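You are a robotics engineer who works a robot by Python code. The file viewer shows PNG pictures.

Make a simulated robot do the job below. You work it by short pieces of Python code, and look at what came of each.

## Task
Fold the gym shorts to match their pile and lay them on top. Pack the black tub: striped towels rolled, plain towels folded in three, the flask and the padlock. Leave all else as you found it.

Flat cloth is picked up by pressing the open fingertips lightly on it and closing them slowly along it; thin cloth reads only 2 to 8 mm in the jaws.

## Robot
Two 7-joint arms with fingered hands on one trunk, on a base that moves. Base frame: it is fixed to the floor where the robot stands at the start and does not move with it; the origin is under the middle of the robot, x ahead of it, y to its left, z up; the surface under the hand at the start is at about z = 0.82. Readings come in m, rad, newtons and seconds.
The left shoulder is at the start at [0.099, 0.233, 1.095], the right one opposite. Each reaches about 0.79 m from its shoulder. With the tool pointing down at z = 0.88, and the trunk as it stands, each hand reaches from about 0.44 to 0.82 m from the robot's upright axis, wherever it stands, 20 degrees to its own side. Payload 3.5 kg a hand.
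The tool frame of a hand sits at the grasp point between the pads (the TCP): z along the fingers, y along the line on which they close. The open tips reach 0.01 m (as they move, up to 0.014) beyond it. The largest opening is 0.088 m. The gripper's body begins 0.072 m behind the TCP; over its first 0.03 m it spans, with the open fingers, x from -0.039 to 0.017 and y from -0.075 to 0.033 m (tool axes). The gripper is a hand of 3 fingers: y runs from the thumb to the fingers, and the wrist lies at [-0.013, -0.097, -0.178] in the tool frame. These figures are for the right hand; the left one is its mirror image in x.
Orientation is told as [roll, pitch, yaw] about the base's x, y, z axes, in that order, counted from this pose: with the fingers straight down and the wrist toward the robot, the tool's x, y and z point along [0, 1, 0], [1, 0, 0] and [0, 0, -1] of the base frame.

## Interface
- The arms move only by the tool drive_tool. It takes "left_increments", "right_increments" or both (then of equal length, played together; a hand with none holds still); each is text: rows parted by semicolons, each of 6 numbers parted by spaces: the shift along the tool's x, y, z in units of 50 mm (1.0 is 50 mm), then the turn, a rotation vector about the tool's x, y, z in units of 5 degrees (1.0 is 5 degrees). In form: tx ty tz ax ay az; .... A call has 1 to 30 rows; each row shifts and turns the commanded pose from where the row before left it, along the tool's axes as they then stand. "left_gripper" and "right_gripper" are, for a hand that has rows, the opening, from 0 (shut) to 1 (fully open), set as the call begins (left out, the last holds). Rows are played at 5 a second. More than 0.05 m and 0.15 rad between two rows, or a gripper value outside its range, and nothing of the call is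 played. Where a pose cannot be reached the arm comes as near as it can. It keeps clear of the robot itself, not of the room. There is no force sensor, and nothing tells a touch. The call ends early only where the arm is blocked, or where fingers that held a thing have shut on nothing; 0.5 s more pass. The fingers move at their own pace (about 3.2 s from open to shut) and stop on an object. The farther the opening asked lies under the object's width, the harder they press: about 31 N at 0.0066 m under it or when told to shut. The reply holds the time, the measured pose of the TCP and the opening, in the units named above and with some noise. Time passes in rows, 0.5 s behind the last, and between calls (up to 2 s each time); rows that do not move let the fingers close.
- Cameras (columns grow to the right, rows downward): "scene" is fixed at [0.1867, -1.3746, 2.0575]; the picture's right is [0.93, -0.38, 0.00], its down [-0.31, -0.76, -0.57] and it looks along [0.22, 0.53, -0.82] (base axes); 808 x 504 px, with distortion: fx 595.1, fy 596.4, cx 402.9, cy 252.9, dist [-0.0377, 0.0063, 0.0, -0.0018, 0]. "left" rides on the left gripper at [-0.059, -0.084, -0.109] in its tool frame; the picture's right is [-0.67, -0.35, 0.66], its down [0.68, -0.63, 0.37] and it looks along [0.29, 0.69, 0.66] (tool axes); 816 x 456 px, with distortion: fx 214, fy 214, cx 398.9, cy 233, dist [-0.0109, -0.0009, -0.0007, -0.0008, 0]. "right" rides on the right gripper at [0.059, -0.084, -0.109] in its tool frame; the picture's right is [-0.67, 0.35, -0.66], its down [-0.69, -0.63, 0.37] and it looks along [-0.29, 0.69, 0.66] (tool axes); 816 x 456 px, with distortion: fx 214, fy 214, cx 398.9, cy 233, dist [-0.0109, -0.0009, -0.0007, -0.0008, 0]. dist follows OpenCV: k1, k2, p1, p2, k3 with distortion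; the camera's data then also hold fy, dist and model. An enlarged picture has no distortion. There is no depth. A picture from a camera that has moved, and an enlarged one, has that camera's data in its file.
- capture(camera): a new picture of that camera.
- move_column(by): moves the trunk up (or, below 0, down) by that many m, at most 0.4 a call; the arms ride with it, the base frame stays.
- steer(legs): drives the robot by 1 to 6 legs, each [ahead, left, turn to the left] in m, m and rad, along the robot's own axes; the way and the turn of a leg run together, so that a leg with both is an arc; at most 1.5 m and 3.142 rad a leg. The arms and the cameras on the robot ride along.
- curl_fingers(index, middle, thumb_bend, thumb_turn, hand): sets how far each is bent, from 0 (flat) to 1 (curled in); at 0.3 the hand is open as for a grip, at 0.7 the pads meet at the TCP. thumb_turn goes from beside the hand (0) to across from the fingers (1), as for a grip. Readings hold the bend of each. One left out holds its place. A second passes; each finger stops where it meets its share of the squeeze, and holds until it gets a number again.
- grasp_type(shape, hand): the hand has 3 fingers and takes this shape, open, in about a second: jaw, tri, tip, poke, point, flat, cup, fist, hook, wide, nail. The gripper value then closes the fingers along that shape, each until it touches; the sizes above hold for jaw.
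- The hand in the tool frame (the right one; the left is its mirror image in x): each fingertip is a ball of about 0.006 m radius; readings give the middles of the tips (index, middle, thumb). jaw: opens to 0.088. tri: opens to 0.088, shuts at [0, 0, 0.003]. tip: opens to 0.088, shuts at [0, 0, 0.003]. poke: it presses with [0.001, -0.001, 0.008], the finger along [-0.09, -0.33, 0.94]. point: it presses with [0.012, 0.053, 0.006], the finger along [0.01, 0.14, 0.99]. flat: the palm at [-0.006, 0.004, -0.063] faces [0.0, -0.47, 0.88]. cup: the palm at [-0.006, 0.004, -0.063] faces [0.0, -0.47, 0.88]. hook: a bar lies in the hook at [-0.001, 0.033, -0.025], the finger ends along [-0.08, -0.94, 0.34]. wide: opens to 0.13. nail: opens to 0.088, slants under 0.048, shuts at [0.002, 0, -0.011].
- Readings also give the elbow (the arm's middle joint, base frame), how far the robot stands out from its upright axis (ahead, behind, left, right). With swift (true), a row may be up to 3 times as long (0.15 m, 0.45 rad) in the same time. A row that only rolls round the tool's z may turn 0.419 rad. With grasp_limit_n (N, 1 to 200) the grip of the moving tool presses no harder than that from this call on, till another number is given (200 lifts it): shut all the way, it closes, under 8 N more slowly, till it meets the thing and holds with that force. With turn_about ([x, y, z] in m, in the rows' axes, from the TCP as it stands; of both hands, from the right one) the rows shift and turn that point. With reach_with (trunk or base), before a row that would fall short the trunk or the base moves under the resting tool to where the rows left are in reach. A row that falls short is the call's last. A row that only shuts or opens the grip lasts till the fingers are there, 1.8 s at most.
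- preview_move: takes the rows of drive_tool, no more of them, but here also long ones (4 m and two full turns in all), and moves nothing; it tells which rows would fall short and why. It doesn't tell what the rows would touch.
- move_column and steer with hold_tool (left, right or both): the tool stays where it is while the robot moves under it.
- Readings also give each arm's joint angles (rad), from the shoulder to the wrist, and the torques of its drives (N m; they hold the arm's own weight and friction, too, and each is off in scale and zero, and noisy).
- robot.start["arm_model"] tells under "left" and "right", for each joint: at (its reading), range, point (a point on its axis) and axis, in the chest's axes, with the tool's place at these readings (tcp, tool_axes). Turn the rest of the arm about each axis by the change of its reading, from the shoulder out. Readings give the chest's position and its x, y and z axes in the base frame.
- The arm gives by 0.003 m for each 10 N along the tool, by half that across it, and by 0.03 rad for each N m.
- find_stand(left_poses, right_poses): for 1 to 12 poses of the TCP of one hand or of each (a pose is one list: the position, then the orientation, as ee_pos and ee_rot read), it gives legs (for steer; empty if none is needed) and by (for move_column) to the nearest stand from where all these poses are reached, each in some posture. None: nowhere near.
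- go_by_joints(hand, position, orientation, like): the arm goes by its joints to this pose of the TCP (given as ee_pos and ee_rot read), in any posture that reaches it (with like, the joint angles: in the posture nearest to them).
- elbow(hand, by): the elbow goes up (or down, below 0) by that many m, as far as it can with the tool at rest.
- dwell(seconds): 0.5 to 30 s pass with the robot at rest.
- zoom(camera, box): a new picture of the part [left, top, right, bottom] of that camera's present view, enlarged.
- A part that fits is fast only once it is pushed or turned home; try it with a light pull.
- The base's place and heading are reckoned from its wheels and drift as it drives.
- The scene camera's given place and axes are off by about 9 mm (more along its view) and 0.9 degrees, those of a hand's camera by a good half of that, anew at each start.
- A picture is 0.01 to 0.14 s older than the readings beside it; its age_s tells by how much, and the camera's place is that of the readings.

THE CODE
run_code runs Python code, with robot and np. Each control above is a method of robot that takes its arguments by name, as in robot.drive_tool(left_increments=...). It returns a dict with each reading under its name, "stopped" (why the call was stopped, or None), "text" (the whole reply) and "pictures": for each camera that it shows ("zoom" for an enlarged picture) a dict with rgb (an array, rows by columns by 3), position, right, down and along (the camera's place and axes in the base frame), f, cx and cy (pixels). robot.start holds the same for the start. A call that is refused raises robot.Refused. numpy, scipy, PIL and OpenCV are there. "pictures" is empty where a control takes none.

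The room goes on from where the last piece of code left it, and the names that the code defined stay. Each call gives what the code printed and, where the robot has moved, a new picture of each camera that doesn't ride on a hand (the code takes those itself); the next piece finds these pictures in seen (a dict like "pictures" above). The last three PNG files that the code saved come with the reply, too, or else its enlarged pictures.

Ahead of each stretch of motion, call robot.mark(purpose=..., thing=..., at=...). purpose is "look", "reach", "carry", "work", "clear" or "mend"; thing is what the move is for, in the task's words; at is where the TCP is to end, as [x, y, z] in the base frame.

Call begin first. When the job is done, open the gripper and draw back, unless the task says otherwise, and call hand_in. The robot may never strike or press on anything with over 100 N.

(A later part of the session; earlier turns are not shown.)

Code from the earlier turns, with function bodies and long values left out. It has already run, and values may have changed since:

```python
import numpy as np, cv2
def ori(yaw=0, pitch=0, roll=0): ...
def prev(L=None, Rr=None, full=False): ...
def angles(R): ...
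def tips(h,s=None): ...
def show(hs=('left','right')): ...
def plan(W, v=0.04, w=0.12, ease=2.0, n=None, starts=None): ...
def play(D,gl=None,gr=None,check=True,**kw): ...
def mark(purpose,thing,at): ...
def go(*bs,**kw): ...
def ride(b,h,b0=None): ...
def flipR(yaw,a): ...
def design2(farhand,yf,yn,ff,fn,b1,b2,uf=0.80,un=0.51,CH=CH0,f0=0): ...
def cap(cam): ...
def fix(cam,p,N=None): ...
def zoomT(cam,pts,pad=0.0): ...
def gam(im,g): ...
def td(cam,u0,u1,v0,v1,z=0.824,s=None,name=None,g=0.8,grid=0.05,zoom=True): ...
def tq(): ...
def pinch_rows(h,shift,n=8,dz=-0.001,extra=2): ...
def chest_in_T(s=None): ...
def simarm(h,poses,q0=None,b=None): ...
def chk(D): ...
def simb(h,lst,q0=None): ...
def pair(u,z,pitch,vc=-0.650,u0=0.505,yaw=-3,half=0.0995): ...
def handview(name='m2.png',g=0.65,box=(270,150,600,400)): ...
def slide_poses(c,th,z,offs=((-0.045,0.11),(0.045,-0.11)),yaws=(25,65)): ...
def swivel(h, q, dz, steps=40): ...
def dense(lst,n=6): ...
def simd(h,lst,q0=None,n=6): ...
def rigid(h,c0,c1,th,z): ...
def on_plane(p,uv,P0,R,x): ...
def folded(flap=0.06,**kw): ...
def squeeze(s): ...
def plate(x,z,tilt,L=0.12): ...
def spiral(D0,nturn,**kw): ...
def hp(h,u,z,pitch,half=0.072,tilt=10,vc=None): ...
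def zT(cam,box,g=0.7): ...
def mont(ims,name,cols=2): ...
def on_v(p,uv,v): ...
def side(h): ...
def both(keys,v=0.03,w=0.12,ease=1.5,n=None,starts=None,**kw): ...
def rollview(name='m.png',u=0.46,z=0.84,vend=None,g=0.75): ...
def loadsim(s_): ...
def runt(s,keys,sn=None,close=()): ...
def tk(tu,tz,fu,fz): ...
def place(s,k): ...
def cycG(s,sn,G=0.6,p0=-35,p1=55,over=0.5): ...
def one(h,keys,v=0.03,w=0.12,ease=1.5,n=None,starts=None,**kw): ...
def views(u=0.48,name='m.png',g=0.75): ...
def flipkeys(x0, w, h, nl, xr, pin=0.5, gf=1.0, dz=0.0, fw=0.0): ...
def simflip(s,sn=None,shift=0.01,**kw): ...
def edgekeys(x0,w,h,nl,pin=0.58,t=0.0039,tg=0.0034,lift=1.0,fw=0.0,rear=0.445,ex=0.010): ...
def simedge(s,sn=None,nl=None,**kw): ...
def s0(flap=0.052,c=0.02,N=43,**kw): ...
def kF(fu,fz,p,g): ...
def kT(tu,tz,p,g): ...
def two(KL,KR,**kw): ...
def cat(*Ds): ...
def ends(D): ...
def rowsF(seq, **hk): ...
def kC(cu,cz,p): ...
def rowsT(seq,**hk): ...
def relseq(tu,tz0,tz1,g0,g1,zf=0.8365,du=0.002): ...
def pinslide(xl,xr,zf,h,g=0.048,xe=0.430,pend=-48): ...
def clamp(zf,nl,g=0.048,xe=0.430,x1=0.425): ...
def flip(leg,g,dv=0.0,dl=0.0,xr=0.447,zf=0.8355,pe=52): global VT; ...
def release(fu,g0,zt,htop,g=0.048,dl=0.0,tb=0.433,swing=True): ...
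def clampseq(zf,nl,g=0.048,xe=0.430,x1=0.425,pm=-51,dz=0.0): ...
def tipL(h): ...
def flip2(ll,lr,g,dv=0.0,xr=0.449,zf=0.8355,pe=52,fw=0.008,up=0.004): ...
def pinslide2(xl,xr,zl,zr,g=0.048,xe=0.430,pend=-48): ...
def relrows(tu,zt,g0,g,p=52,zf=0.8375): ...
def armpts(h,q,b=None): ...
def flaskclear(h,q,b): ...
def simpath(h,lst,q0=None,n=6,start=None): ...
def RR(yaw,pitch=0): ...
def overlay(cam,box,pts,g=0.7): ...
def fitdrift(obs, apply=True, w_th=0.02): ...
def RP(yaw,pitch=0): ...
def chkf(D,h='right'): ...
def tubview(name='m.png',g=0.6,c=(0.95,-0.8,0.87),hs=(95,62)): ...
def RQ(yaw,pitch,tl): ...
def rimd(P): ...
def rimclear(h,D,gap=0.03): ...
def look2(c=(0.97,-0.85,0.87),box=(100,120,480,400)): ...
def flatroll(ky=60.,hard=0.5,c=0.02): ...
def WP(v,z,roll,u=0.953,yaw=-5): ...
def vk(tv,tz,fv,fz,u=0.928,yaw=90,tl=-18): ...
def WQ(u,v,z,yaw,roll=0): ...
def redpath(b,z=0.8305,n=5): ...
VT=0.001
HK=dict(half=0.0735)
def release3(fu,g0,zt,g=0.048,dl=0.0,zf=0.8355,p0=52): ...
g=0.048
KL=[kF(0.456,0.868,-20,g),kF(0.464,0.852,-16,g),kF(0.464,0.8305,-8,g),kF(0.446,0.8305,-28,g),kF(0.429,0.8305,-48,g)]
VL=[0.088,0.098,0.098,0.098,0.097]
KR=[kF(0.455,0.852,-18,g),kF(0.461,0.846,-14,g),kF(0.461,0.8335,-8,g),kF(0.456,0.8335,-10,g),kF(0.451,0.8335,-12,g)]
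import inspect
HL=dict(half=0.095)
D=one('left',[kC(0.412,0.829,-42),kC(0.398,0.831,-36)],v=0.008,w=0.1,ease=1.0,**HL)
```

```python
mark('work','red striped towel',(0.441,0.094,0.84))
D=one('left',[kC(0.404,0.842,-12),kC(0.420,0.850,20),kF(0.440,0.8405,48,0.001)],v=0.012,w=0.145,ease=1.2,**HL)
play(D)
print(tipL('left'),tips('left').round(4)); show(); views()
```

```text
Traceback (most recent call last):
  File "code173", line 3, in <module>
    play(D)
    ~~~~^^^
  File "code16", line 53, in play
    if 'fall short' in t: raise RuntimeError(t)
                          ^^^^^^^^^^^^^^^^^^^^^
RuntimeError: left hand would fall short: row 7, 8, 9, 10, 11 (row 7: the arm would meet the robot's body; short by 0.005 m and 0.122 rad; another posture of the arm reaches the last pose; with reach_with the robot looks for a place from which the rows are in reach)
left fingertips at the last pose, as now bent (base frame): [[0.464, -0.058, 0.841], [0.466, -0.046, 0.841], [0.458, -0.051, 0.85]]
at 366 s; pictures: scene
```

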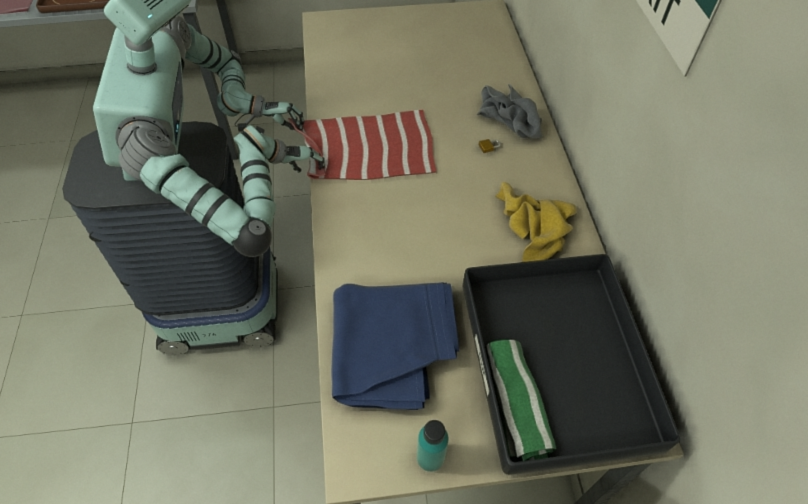

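```python
o=simarm('left',D['left'])
for e,(p,R) in zip(o,D['left']): print(p.round(3),angles(R).round(0),e[0].round(2),np.round(e[2],2),np.round(e[3],2),np.round(e[4],2))
for tl in (10,16,22):
  for u0 in (0.404,0.41):
    D=one('left',[kC(u0,0.842,-12),kC(0.420,0.850,20),kF(0.440,0.8405,48,0.001)],v=0.012,w=0.145,ease=1.2,tilt=tl,**HL)
    print(tl,u0,prev(D['left'],None)[:200])
```

```text
[0.397 0.096 0.835] [  0. -33. -10.] [ 0.11  0.31 -0.62  2.48 -0.09 -1.38  1.13] [0.05 0.32 0.78] [0.22 0.14 0.93] [0.26 0.06 0.89]
[0.399 0.096 0.839] [  0. -25. -10.] [-0.08 -0.32 -0.38  2.48  0.09 -1.37  0.38] [-0.    0.14  0.8 ] [0.24 0.14 0.96] [0.27 0.06 0.91]
[0.401 0.096 0.843] [ -0. -17. -10.] [ 0.06 -0.37 -0.31  2.48  0.18 -1.69  0.49] [0.04 0.12 0.8 ] [0.26 0.14 0.98] [0.29 0.06 0.93]
[0.404 0.096 0.846] [ -0. -10. -10.] [ 0.23 -0.37 -0.24  2.44  0.33 -2.01  0.68] [0.08 0.12 0.8 ] [0.28 0.14 1.  ] [0.3  0.06 0.95]
[0.408 0.096 0.848] [ -0.  -2. -10.] [ 0.38 -0.37 -0.15  2.38  0.52 -2.32  0.89] [0.12 0.12 0.8 ] [0.31 0.14 1.02] [0.32 0.06 0.96]
[0.413 0.096 0.851] [  0.   6. -10.] [ 0.52 -0.37 -0.06  2.3   0.77 -2.66  1.15] [0.15 0.12 0.81] [0.33 0.14 1.03] [0.34 0.06 0.98]
[0.417 0.096 0.852] [ -0.  14. -10.] [ 0.59 -0.37  0.01  2.22  0.93 -2.83  1.32] [0.17 0.12 0.82] [0.36 0.14 1.03] [0.36 0.06 0.99]
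[0.422 0.096 0.853] [  0.  22. -10.] [ 0.63 -0.37  0.06  2.13  0.94 -2.83  1.33] [0.18 0.12 0.82] [0.38 0.14 1.03] [0.39 0.06 0.99]
[0.426 0.096 0.852] [ -0.  29. -10.] [ 0.68 -0.37  0.12  2.03  0.94 -2.83  1.34] [0.19 0.11 0.83] [0.4  0.13 1.02] [0.41 0.06 1.  ]
[0.431 0.096 0.851] [  0.  37. -10.] [ 0.75 -0.37  0.2   1.9   0.94 -2.83  1.35] [0.2  0.11 0.84] [0.44 0.13 1.01] [0.43 0.06 1.  ]
[0.436 0.096 0.849] [  0.  45. -10.] [ 0.89 -0.37  0.34  1.68  0.89 -2.83  1.32] [0.23 0.11 0.86] [0.48 0.13 1.  ] [0.46 0.06 0.99]
[0.438 0.096 0.847] [  0.  48. -10.] [ 1.67 -0.37  1.55  1.17  0.05 -2.83  0.94] [0.32 0.07 1.01] [0.59 0.17 1.01] [0.47 0.06 0.99]
10 0.404 every row is in reach
10 0.41 every row is in reach
16 0.404 left hand would fall short: row 6 (row 6: the arm would meet the robot's body; short by 0.005 m and 0.122 rad; another posture of the arm reaches the last pose; with reach_with the robot looks for a p
16 0.41 every row is in reach
22 0.404 left hand would fall short: row 7 (row 7: the arm would meet the robot's body; short by 0.005 m and 0.122 rad; another posture of the arm reaches the last pose; with reach_with the robot looks for a p
22 0.41 every row is in reach
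at 366 s; pictures: scene
```

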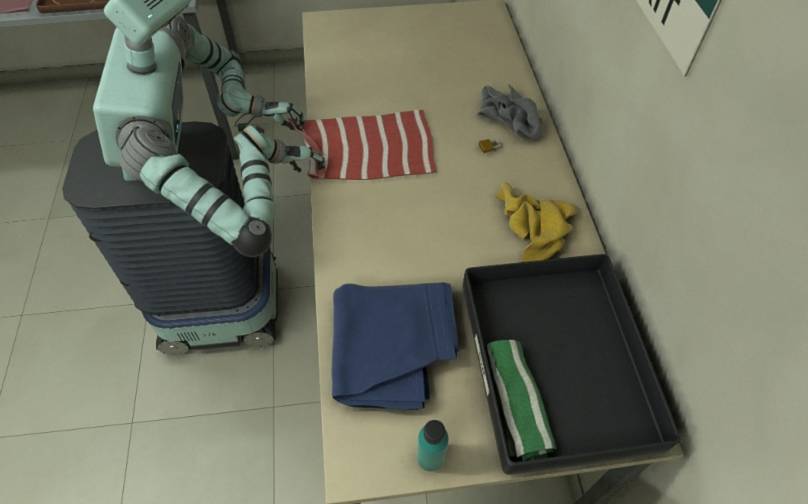

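```python
D=one('left',[kC(0.410,0.842,-14),kC(0.422,0.850,20),kF(0.440,0.8405,48,0.001)],v=0.012,w=0.145,ease=1.2,**HL)
play(D)
print(tipL('left'),tips('left').round(4)); show(); views()
```

```text
0.013291914835718741 [[0.438  0.0885 0.8428]
 [0.436  0.1016 0.8417]
 [0.4287 0.0943 0.8526]]
left [0.4386 0.0935 0.8464] ypr [ 0.  48.3 -9.9] gap 0.0  err(mm) [ 0.7 -2.5 -0.9] q [ 1.14  0.64 -0.67  1.66  2.27 -2.43  2.1 ] elbow [0.32 0.35 0.95]
right [ 0.4217 -0.0725  0.8311] ypr [  0.2 -12.1  10. ] gap 0.0476  err(mm) [0.6 0.  0.9] q [ 1.06  0.86 -1.14  2.41  0.87 -1.96  2.27] elbow [ 0.29 -0.4   0.95]
base [-0.024  0.    -0.037] t 369.3 stopped None
tile 507 816
at 369 s; pictures: scene, t0.png, m.png
```

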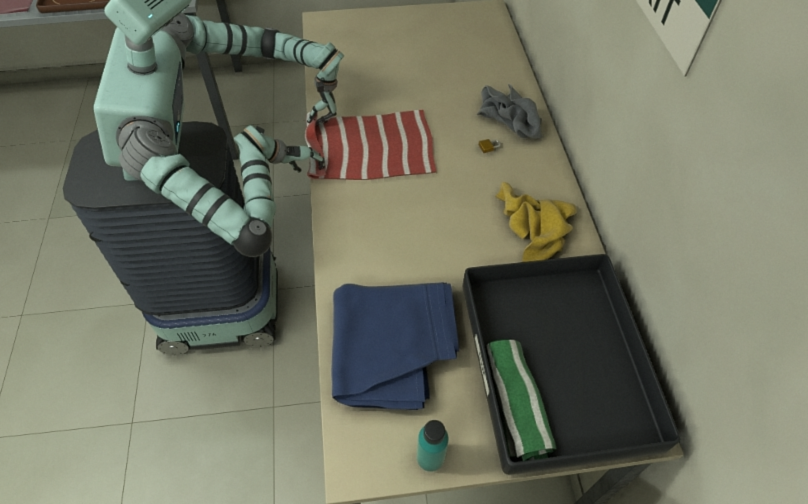

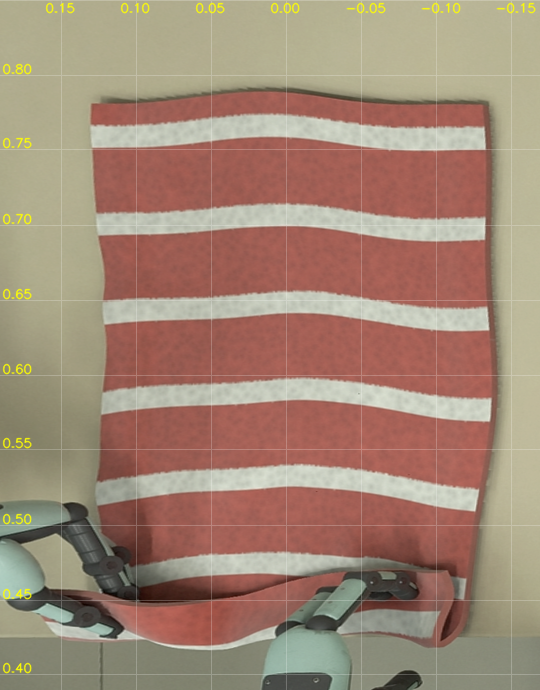

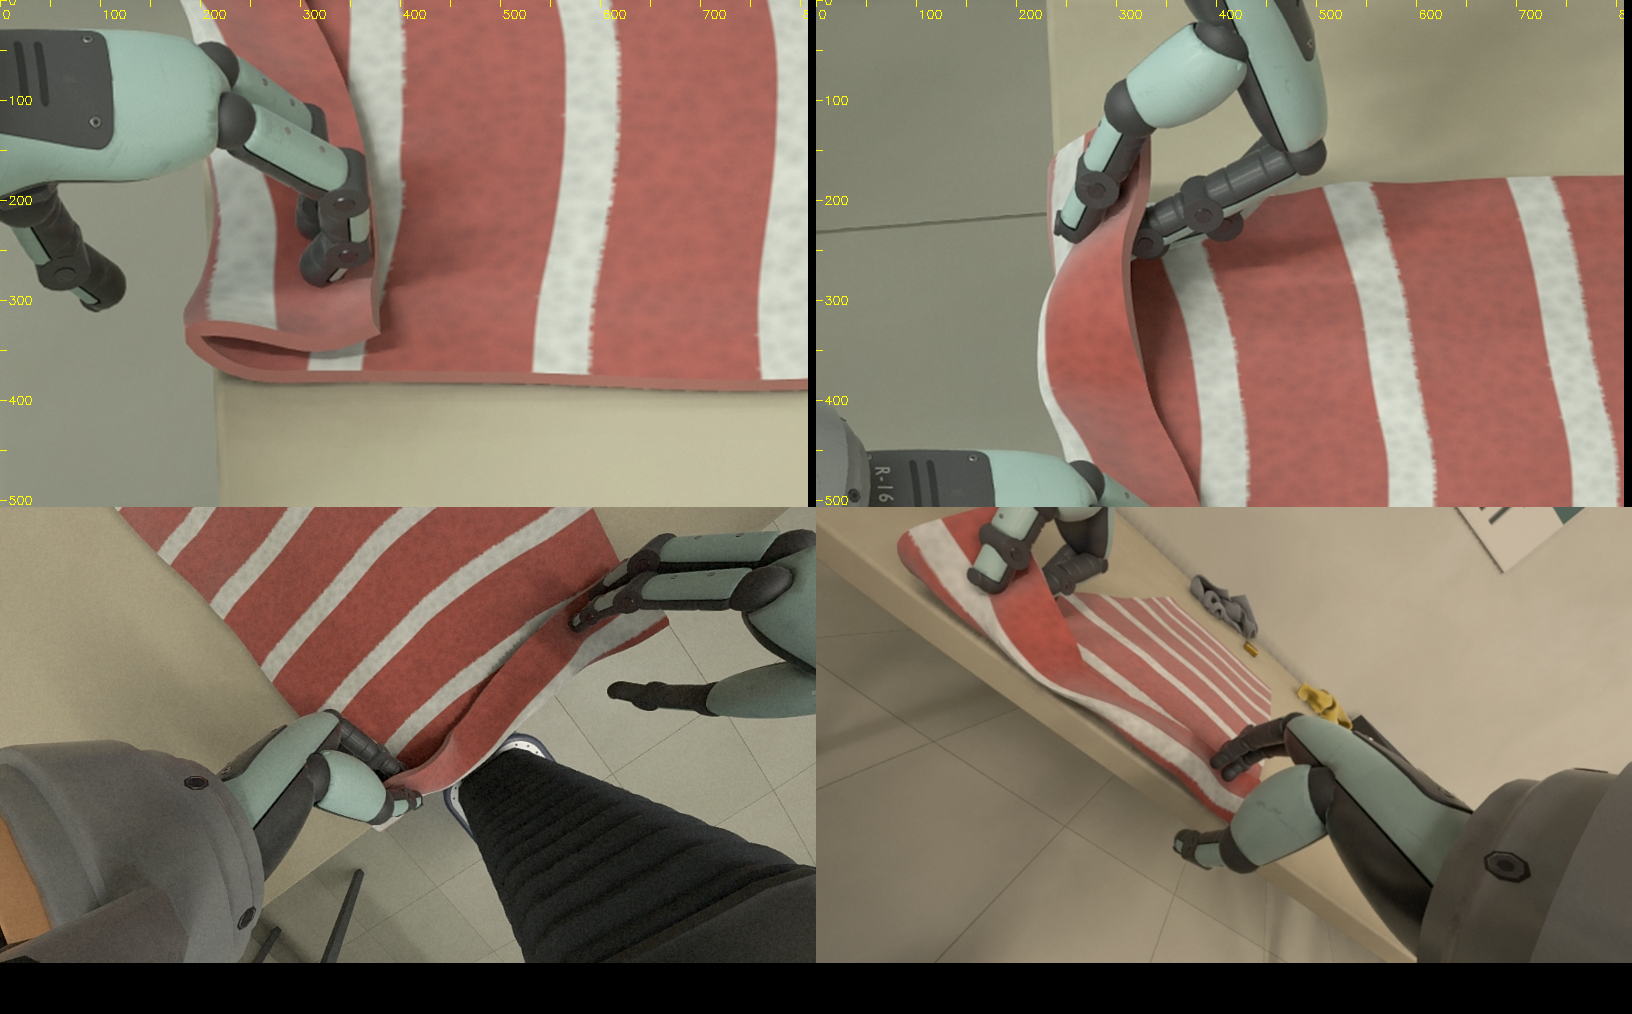

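```python
D0=one('left',[kF(0.449,0.8400,22,0.001)],v=0.02,w=0.145,ease=0.5,**HL)
play(D0)
seq=[]; p=22
for k in range(1,10):
    gk=min(0.048,0.0055*k); L=gk+0.012
    tz=0.8335+0.008*max(0,1-(k-1)/3); tu=0.438+0.002*min(k,4)
    p=max(p-8.2,np.degrees(np.arcsin((tz-0.840)/L)))
    seq.append((tu,max(tz,0.839+L*np.sin(np.radians(p))),p,gk))
print(np.round(seq,4))
play(rowsT({'left':seq},**HL),gl=0.048/0.088)
print(tips('left').round(4)); show(); views()
```

```text
[[  0.44     0.8432  13.8      0.0055]
 [  0.442    0.8412   5.6      0.011 ]
 [  0.444    0.8377  -2.6      0.0165]
 [  0.446    0.8335 -10.8      0.022 ]
 [  0.446    0.8335  -9.4715   0.0275]
 [  0.446    0.8335  -8.3051   0.033 ]
 [  0.446    0.8335  -7.3952   0.0385]
 [  0.446    0.8335  -6.6654   0.044 ]
 [  0.446    0.8335  -6.2192   0.048 ]]
[[0.5046 0.0892 0.8392]
 [0.5058 0.1022 0.8367]
 [0.4454 0.0931 0.833 ]]
left [0.4755 0.0939 0.8379] ypr [  0.   -6.2 -10. ] gap 0.0476  err(mm) [-0.  -2.1 -1.8] q [ 0.72  0.53 -0.53  2.21  0.95 -2.02  1.66] elbow [0.24 0.35 0.85]
right [ 0.4216 -0.0724  0.831 ] ypr [  0.  -12.1  10. ] gap 0.0476  err(mm) [0.6 0.1 0.8] q [ 1.06  0.86 -1.13  2.41  0.87 -1.95  2.27] elbow [ 0.29 -0.4   0.95]
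base [-0.024  0.    -0.037] t 372.5 stopped None
tile 507 816
at 373 s; pictures: scene, t0.png, m.png
```

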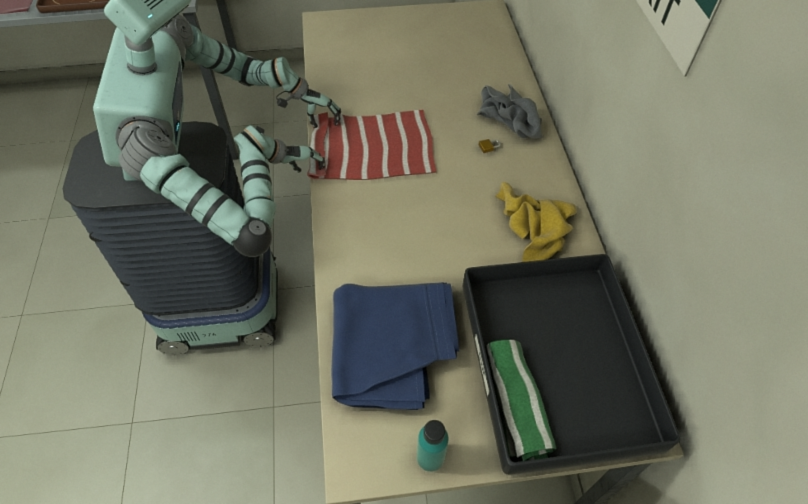

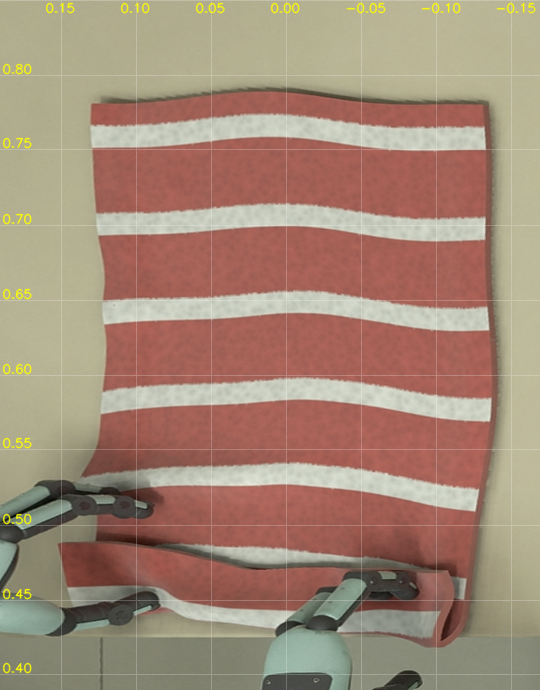

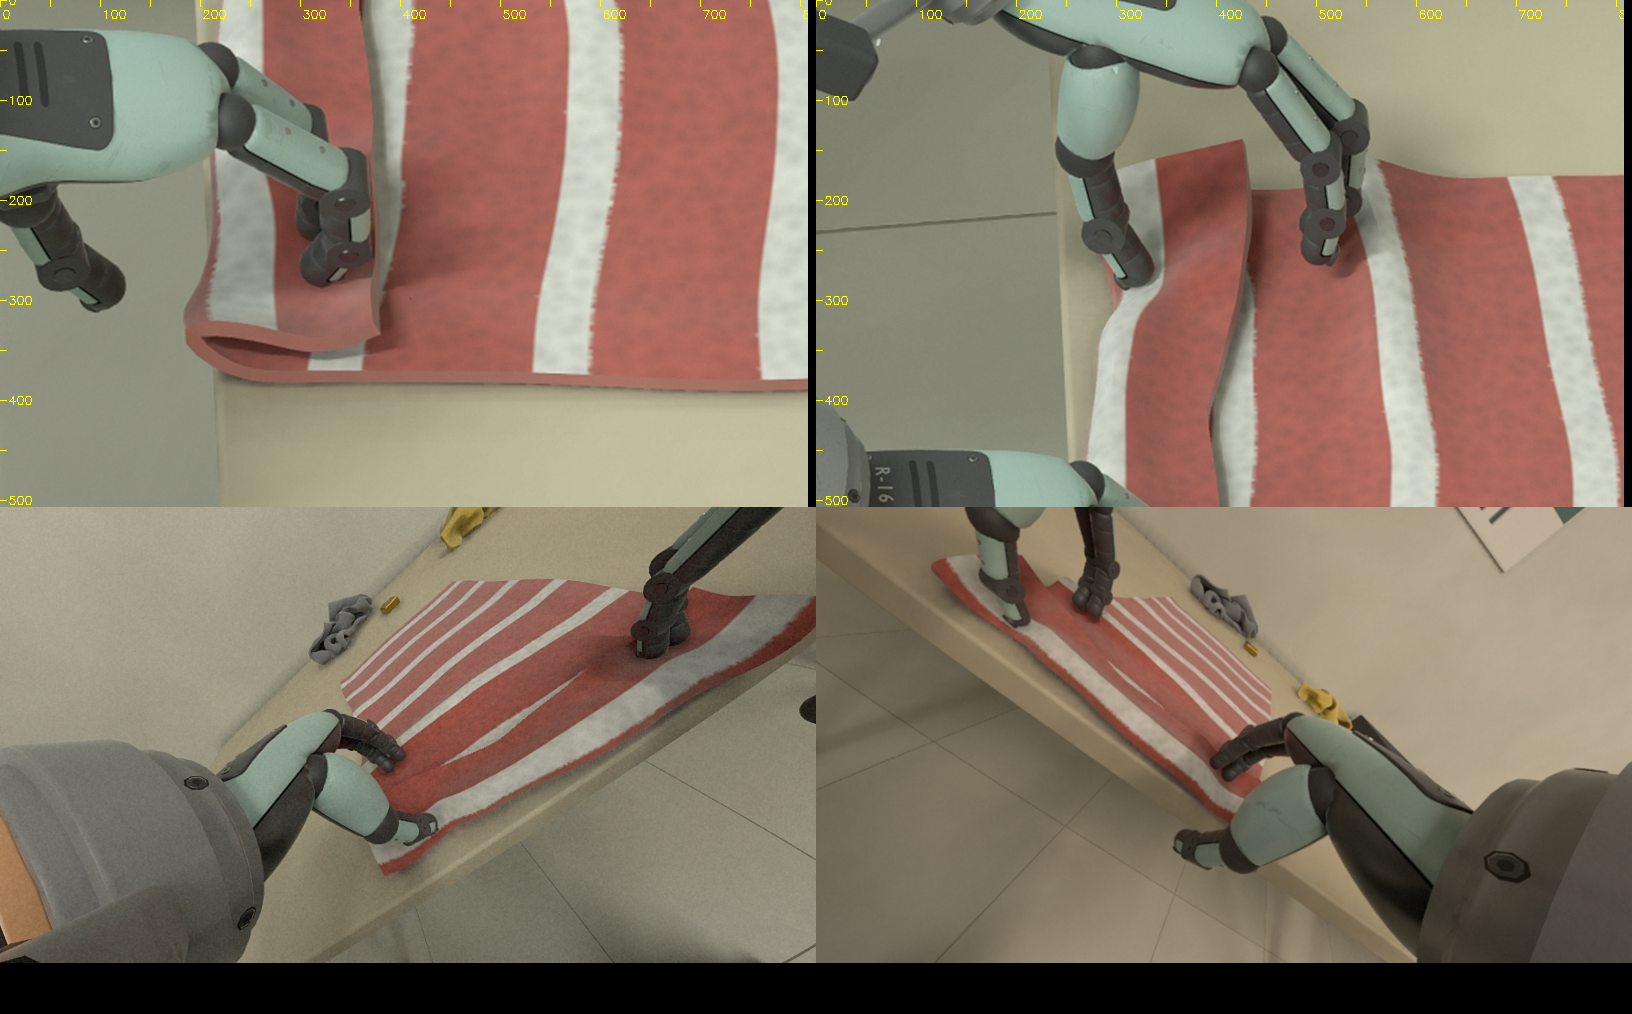

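```python
D=plan({'left':[hp('left',*kT(0.444,0.850,-8,0.048),half=0.092),hp('left',*kT(0.425,0.855,-9,0.048),half=0.082)]},v=0.014,w=0.12,ease=1.0)
play(D)
print(tips('left').round(4)); views()
```

```text
[[0.4837 0.0765 0.8638]
 [0.485  0.0895 0.8612]
 [0.4259 0.0818 0.8545]]
tile 507 816
at 374 s; pictures: scene, t0.png, m.png
```

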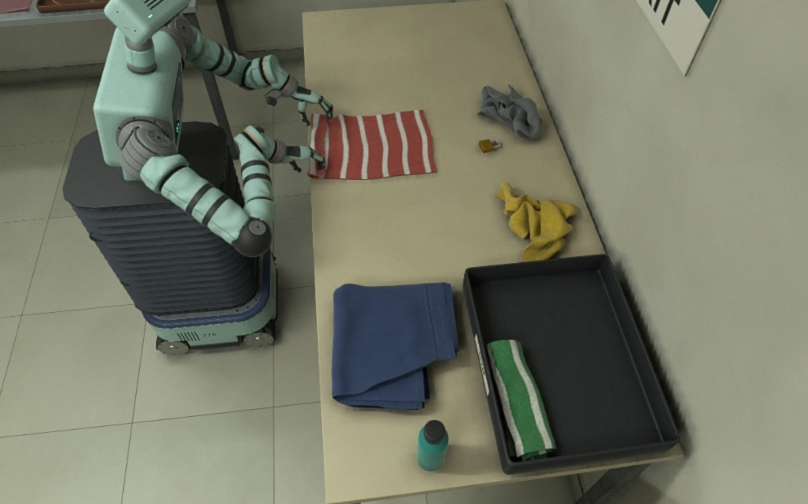

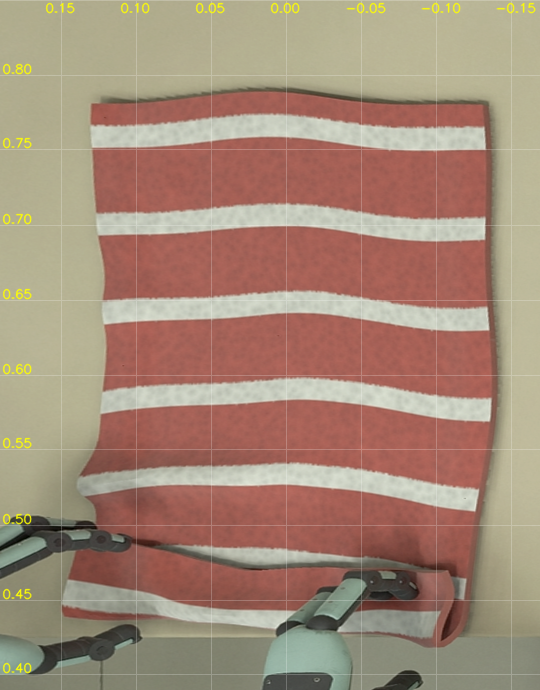

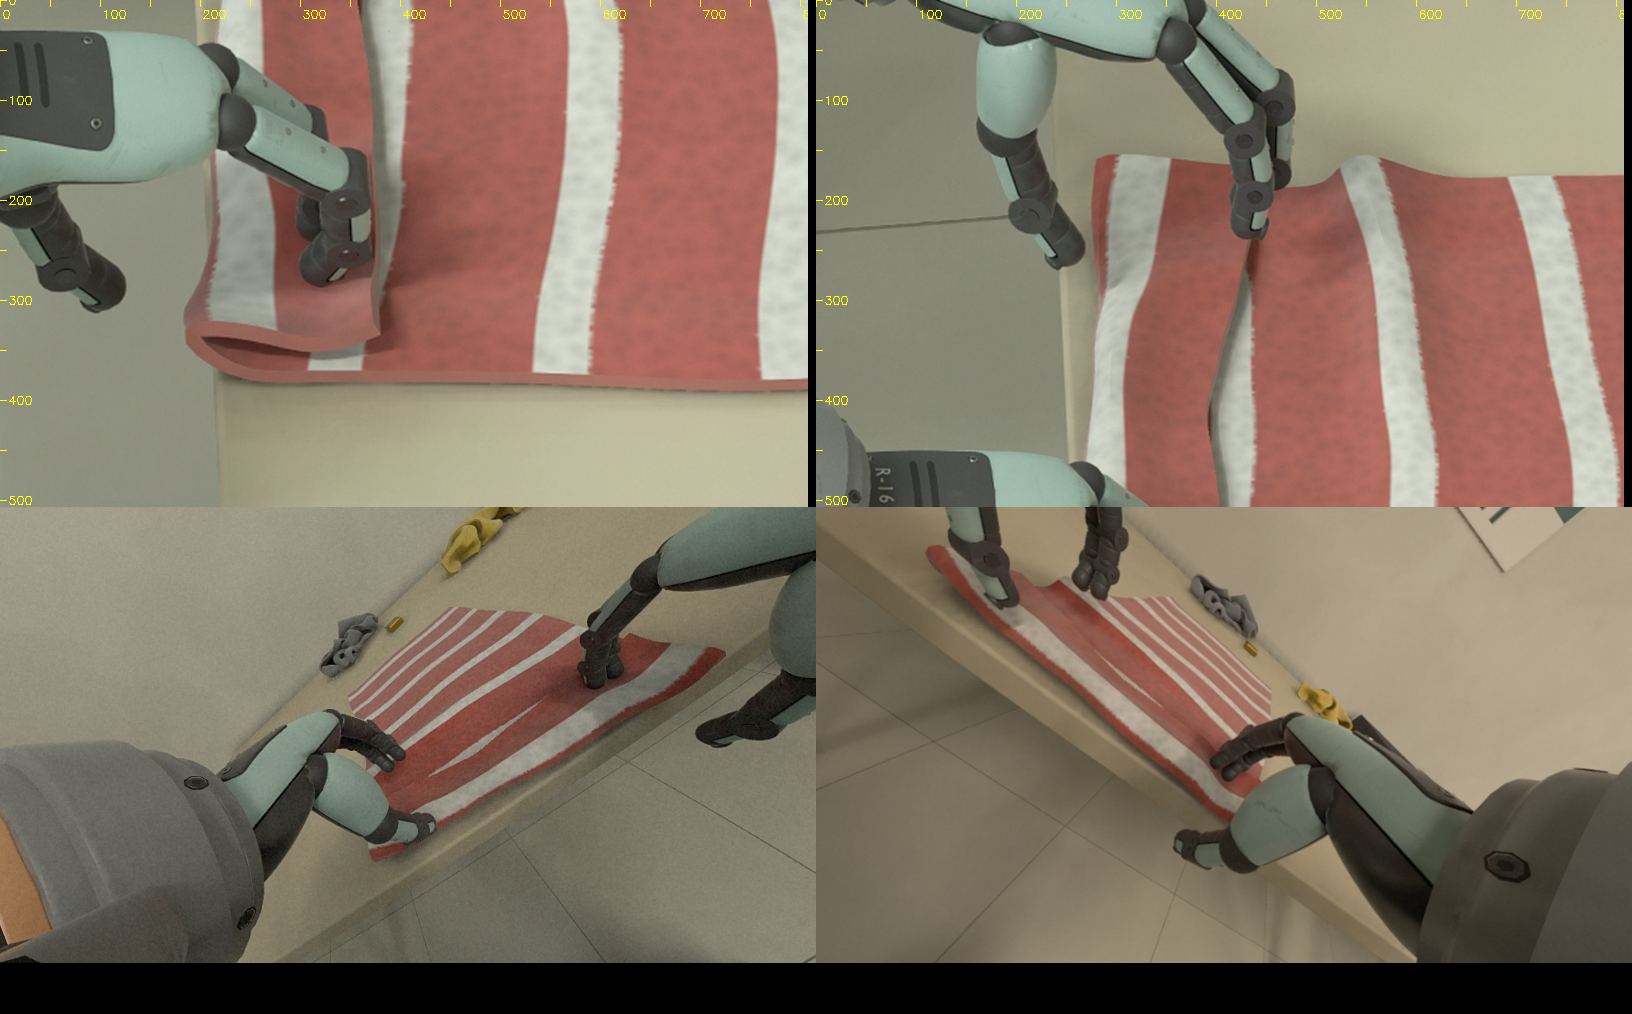

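```python
mark('work','red striped towel',(0.43,0.0,0.83))
HK=dict(half=0.0735); g=0.048
D=plan({'left':[hp('left',*kF(0.466,0.850,-12,g),half=0.078),hp('left',*kF(0.464,0.8345,-12,g),half=0.076)]},v=[0.016,0.008],w=0.1,ease=1.0)
play(D)
D=plan({'left':[hp('left',*kF(0.448,0.8345,-24,g),half=0.076),hp('left',*kF(0.430,0.8345,-48,g),half=0.076)],
        'right':[hp('right',*kF(0.444,0.8335,-24,g),half=0.0735),hp('right',*kF(0.430,0.8335,-48,g),half=0.0735)]},v=0.012,w=0.12,ease=1.2)
play(D)
print(tips('left').round(4),tips('right').round(4)); views()
```

```text
[[0.429  0.0698 0.8332]
 [0.4316 0.0829 0.8321]
 [0.3902 0.0752 0.7894]] [[ 0.4284 -0.0669  0.834 ]
 [ 0.431  -0.081   0.8325]
 [ 0.3884 -0.0722  0.7895]]
tile 507 816
at 377 s; pictures: scene, t0.png, m.png
```

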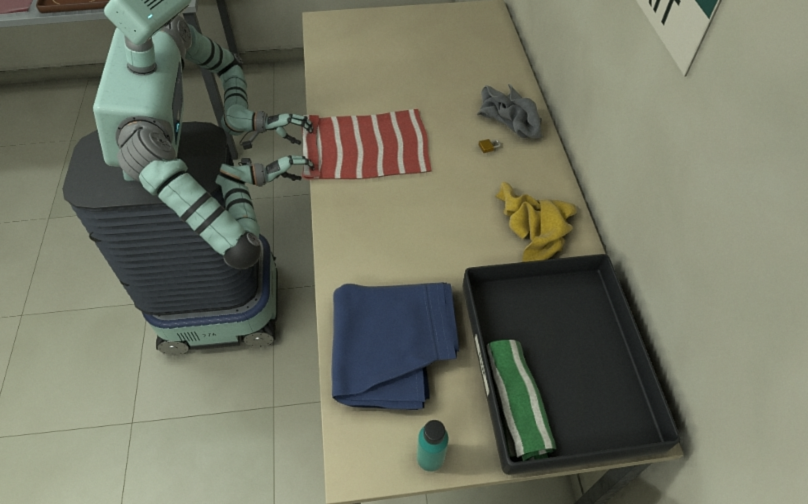

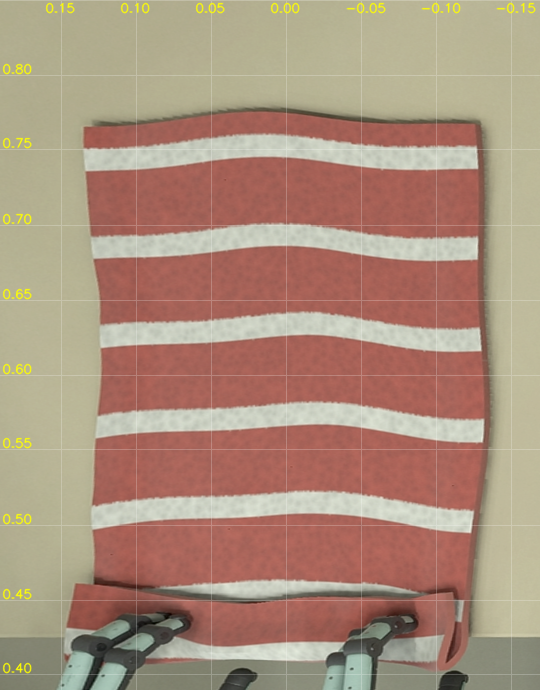

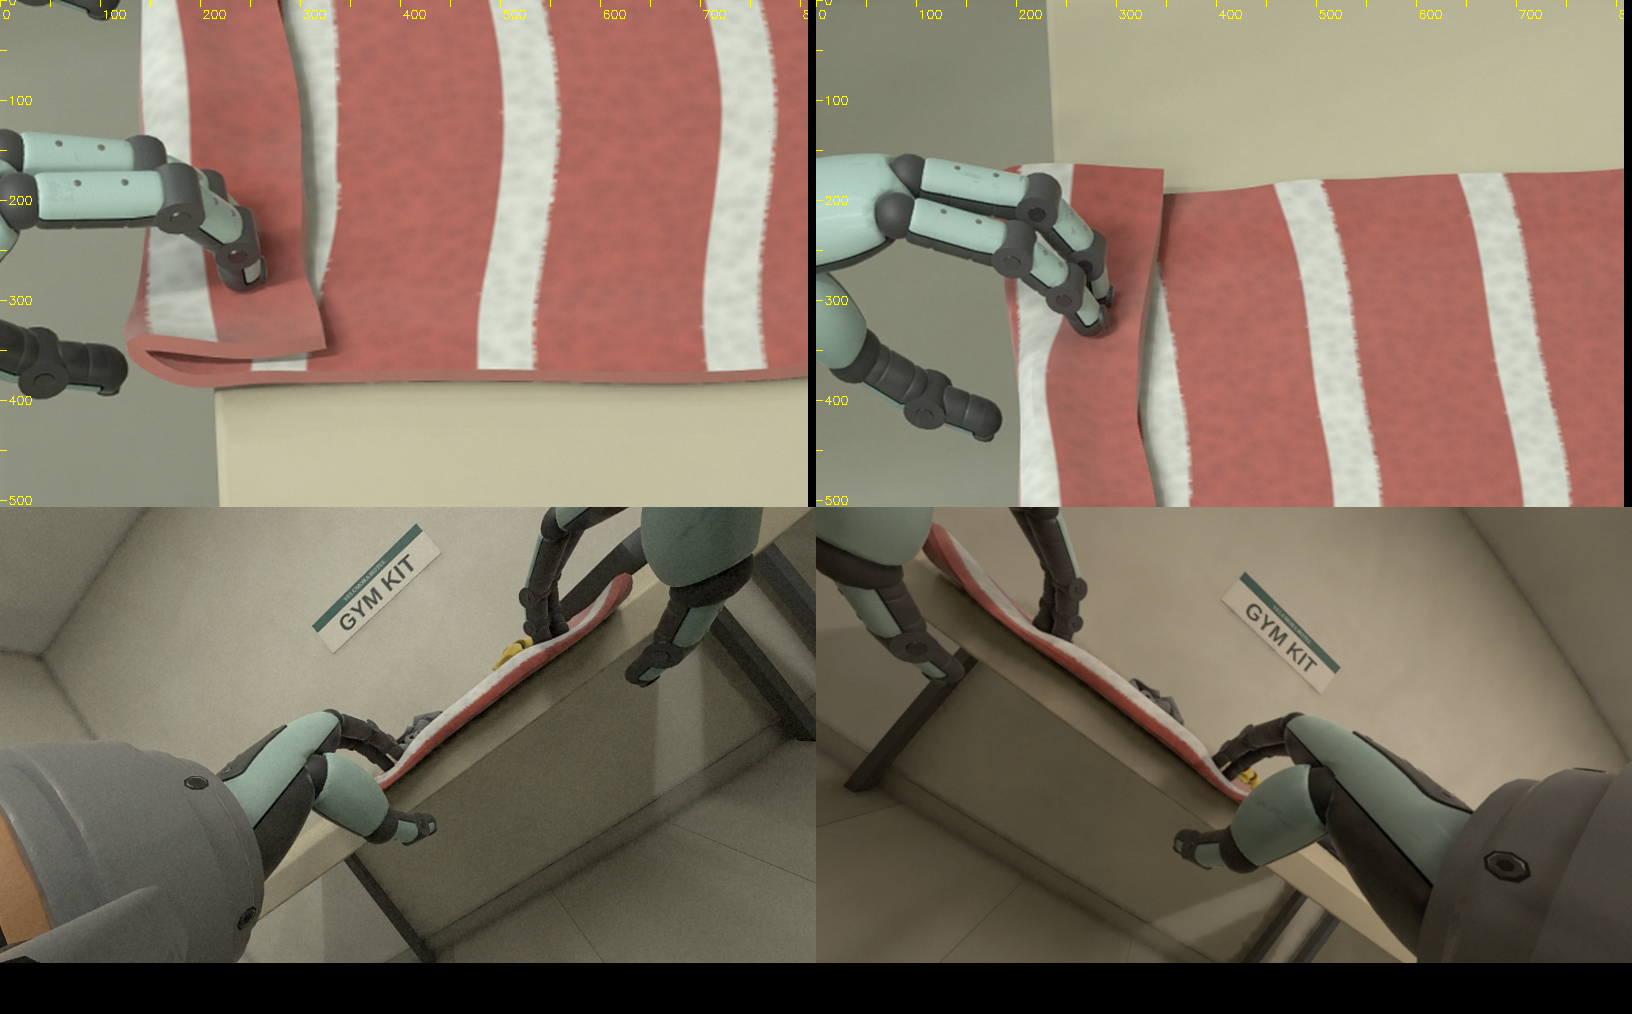

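```python
HK=dict(half=0.0745)
play(rowsF({'left':clampseq(0.8342,2,pm=-55,x1=0.423),'right':clampseq(0.8335,2,pm=-55,x1=0.423)},**HK),gl=0,gr=0,grasp_limit_n=8)
print(tipL('left'),tipL('right')); print(tips('left').round(4),tips('right').round(4)); views()
```

```text
0.01668569746819111 0.019337851483554214
[[0.4231 0.0663 0.8346]
 [0.4254 0.0817 0.8315]
 [0.4117 0.072  0.8222]] [[ 0.4216 -0.0669  0.8345]
 [ 0.4253 -0.0824  0.8334]
 [ 0.4099 -0.0723  0.8204]]
tile 507 816
at 380 s; pictures: scene, t0.png, m.png
```

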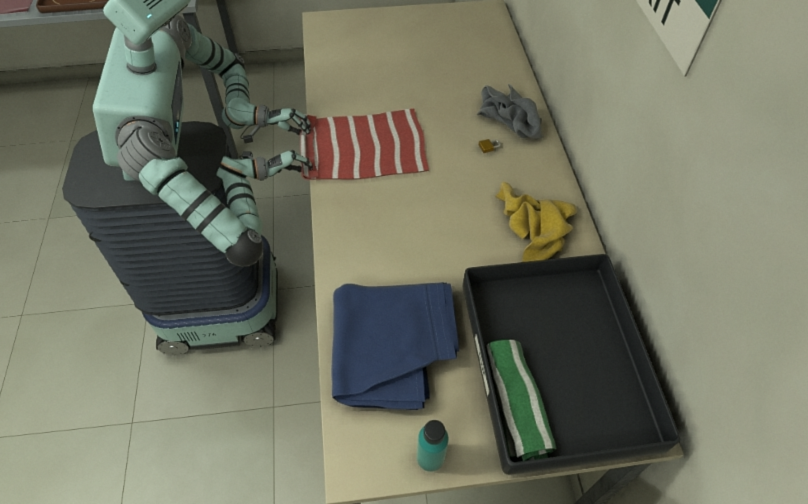

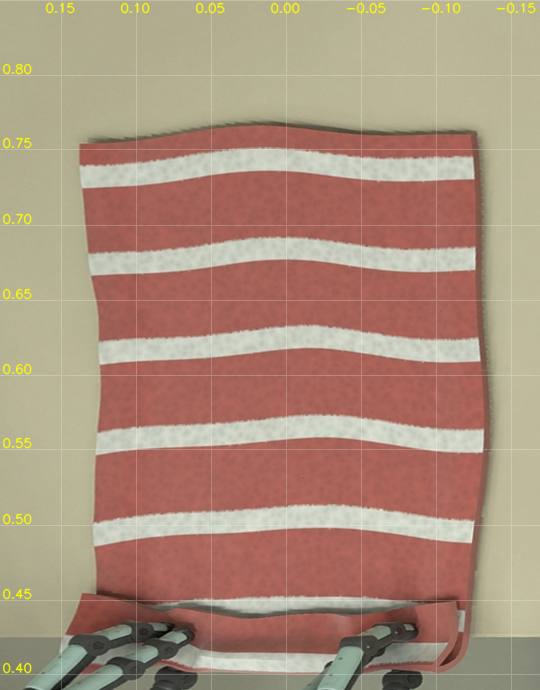

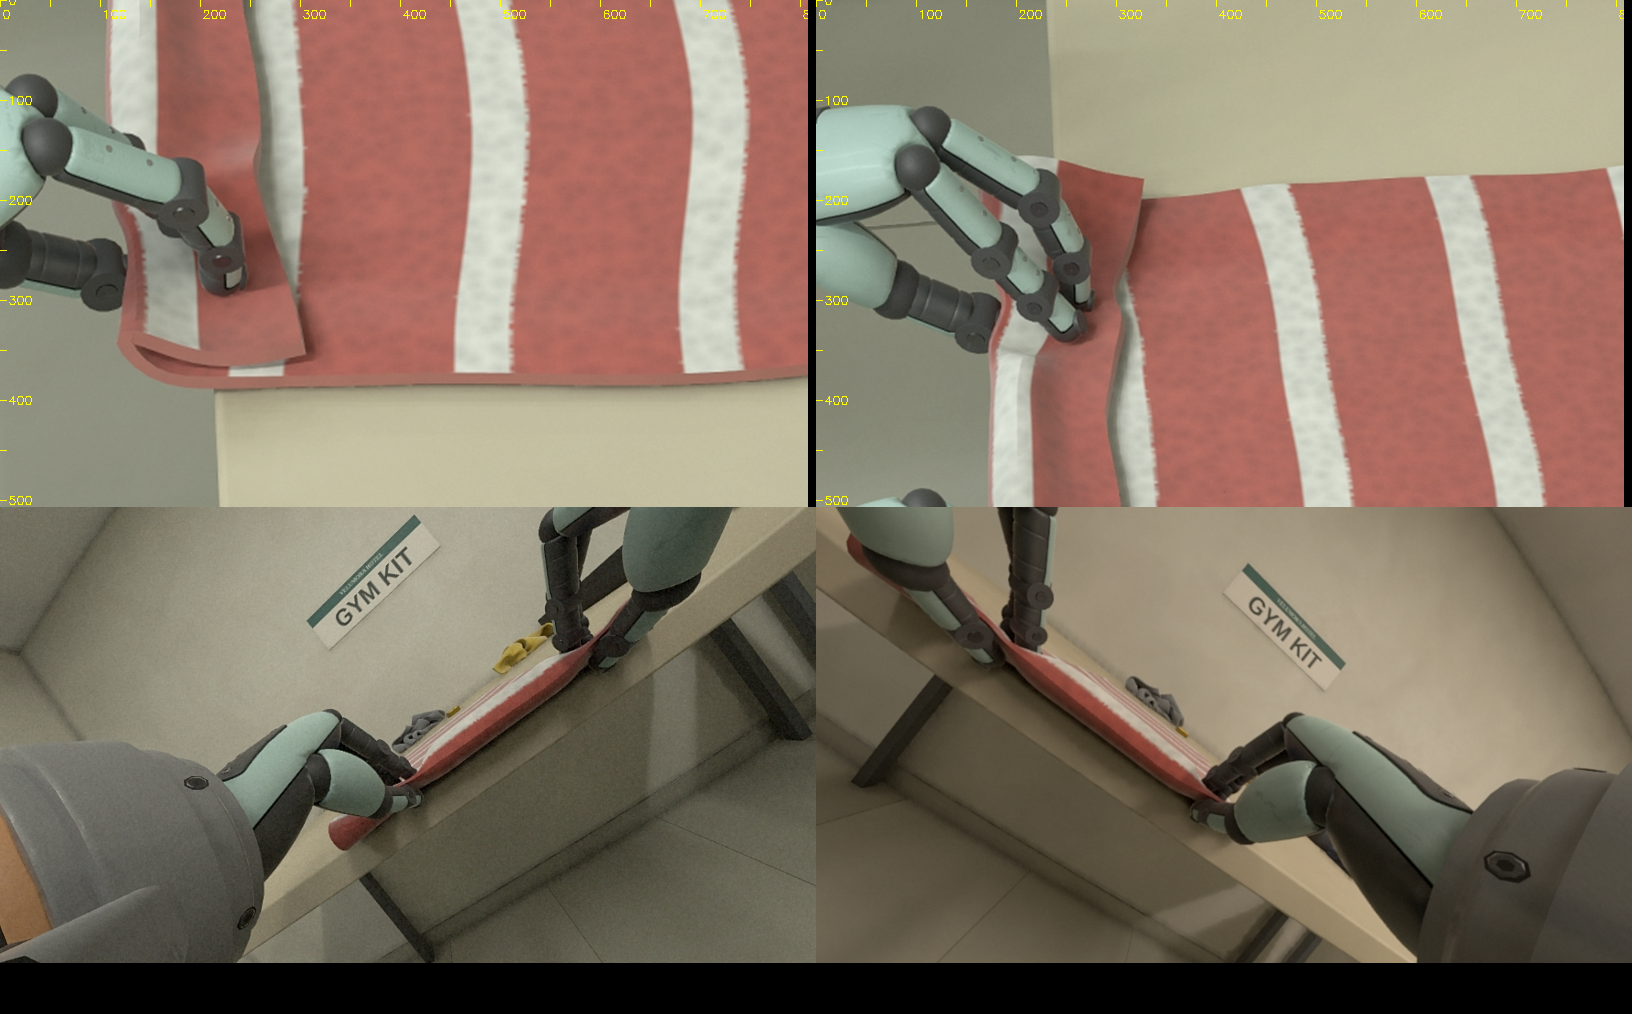

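```python
hp.__defaults__=(0.074,10,None); HK=dict(half=0.074)
mark('work','red striped towel',(0.48,0.0,0.84))
D,vt=flip2(0.028,0.029,0.006,xr=0.446,zf=0.8378)
play(D)
print(tipL('left'),tipL('right')); print(tips('left').round(4),tips('right').round(4)); views()
```

```text
0.012625569294095208 0.015532707426588492
[[0.4788 0.0666 0.8401]
 [0.4765 0.0813 0.8393]
 [0.4701 0.0716 0.8496]] [[ 0.4798 -0.068   0.8422]
 [ 0.4786 -0.0813  0.8399]
 [ 0.4709 -0.0729  0.8541]]
tile 507 816
at 383 s; pictures: scene, t0.png, m.png
```

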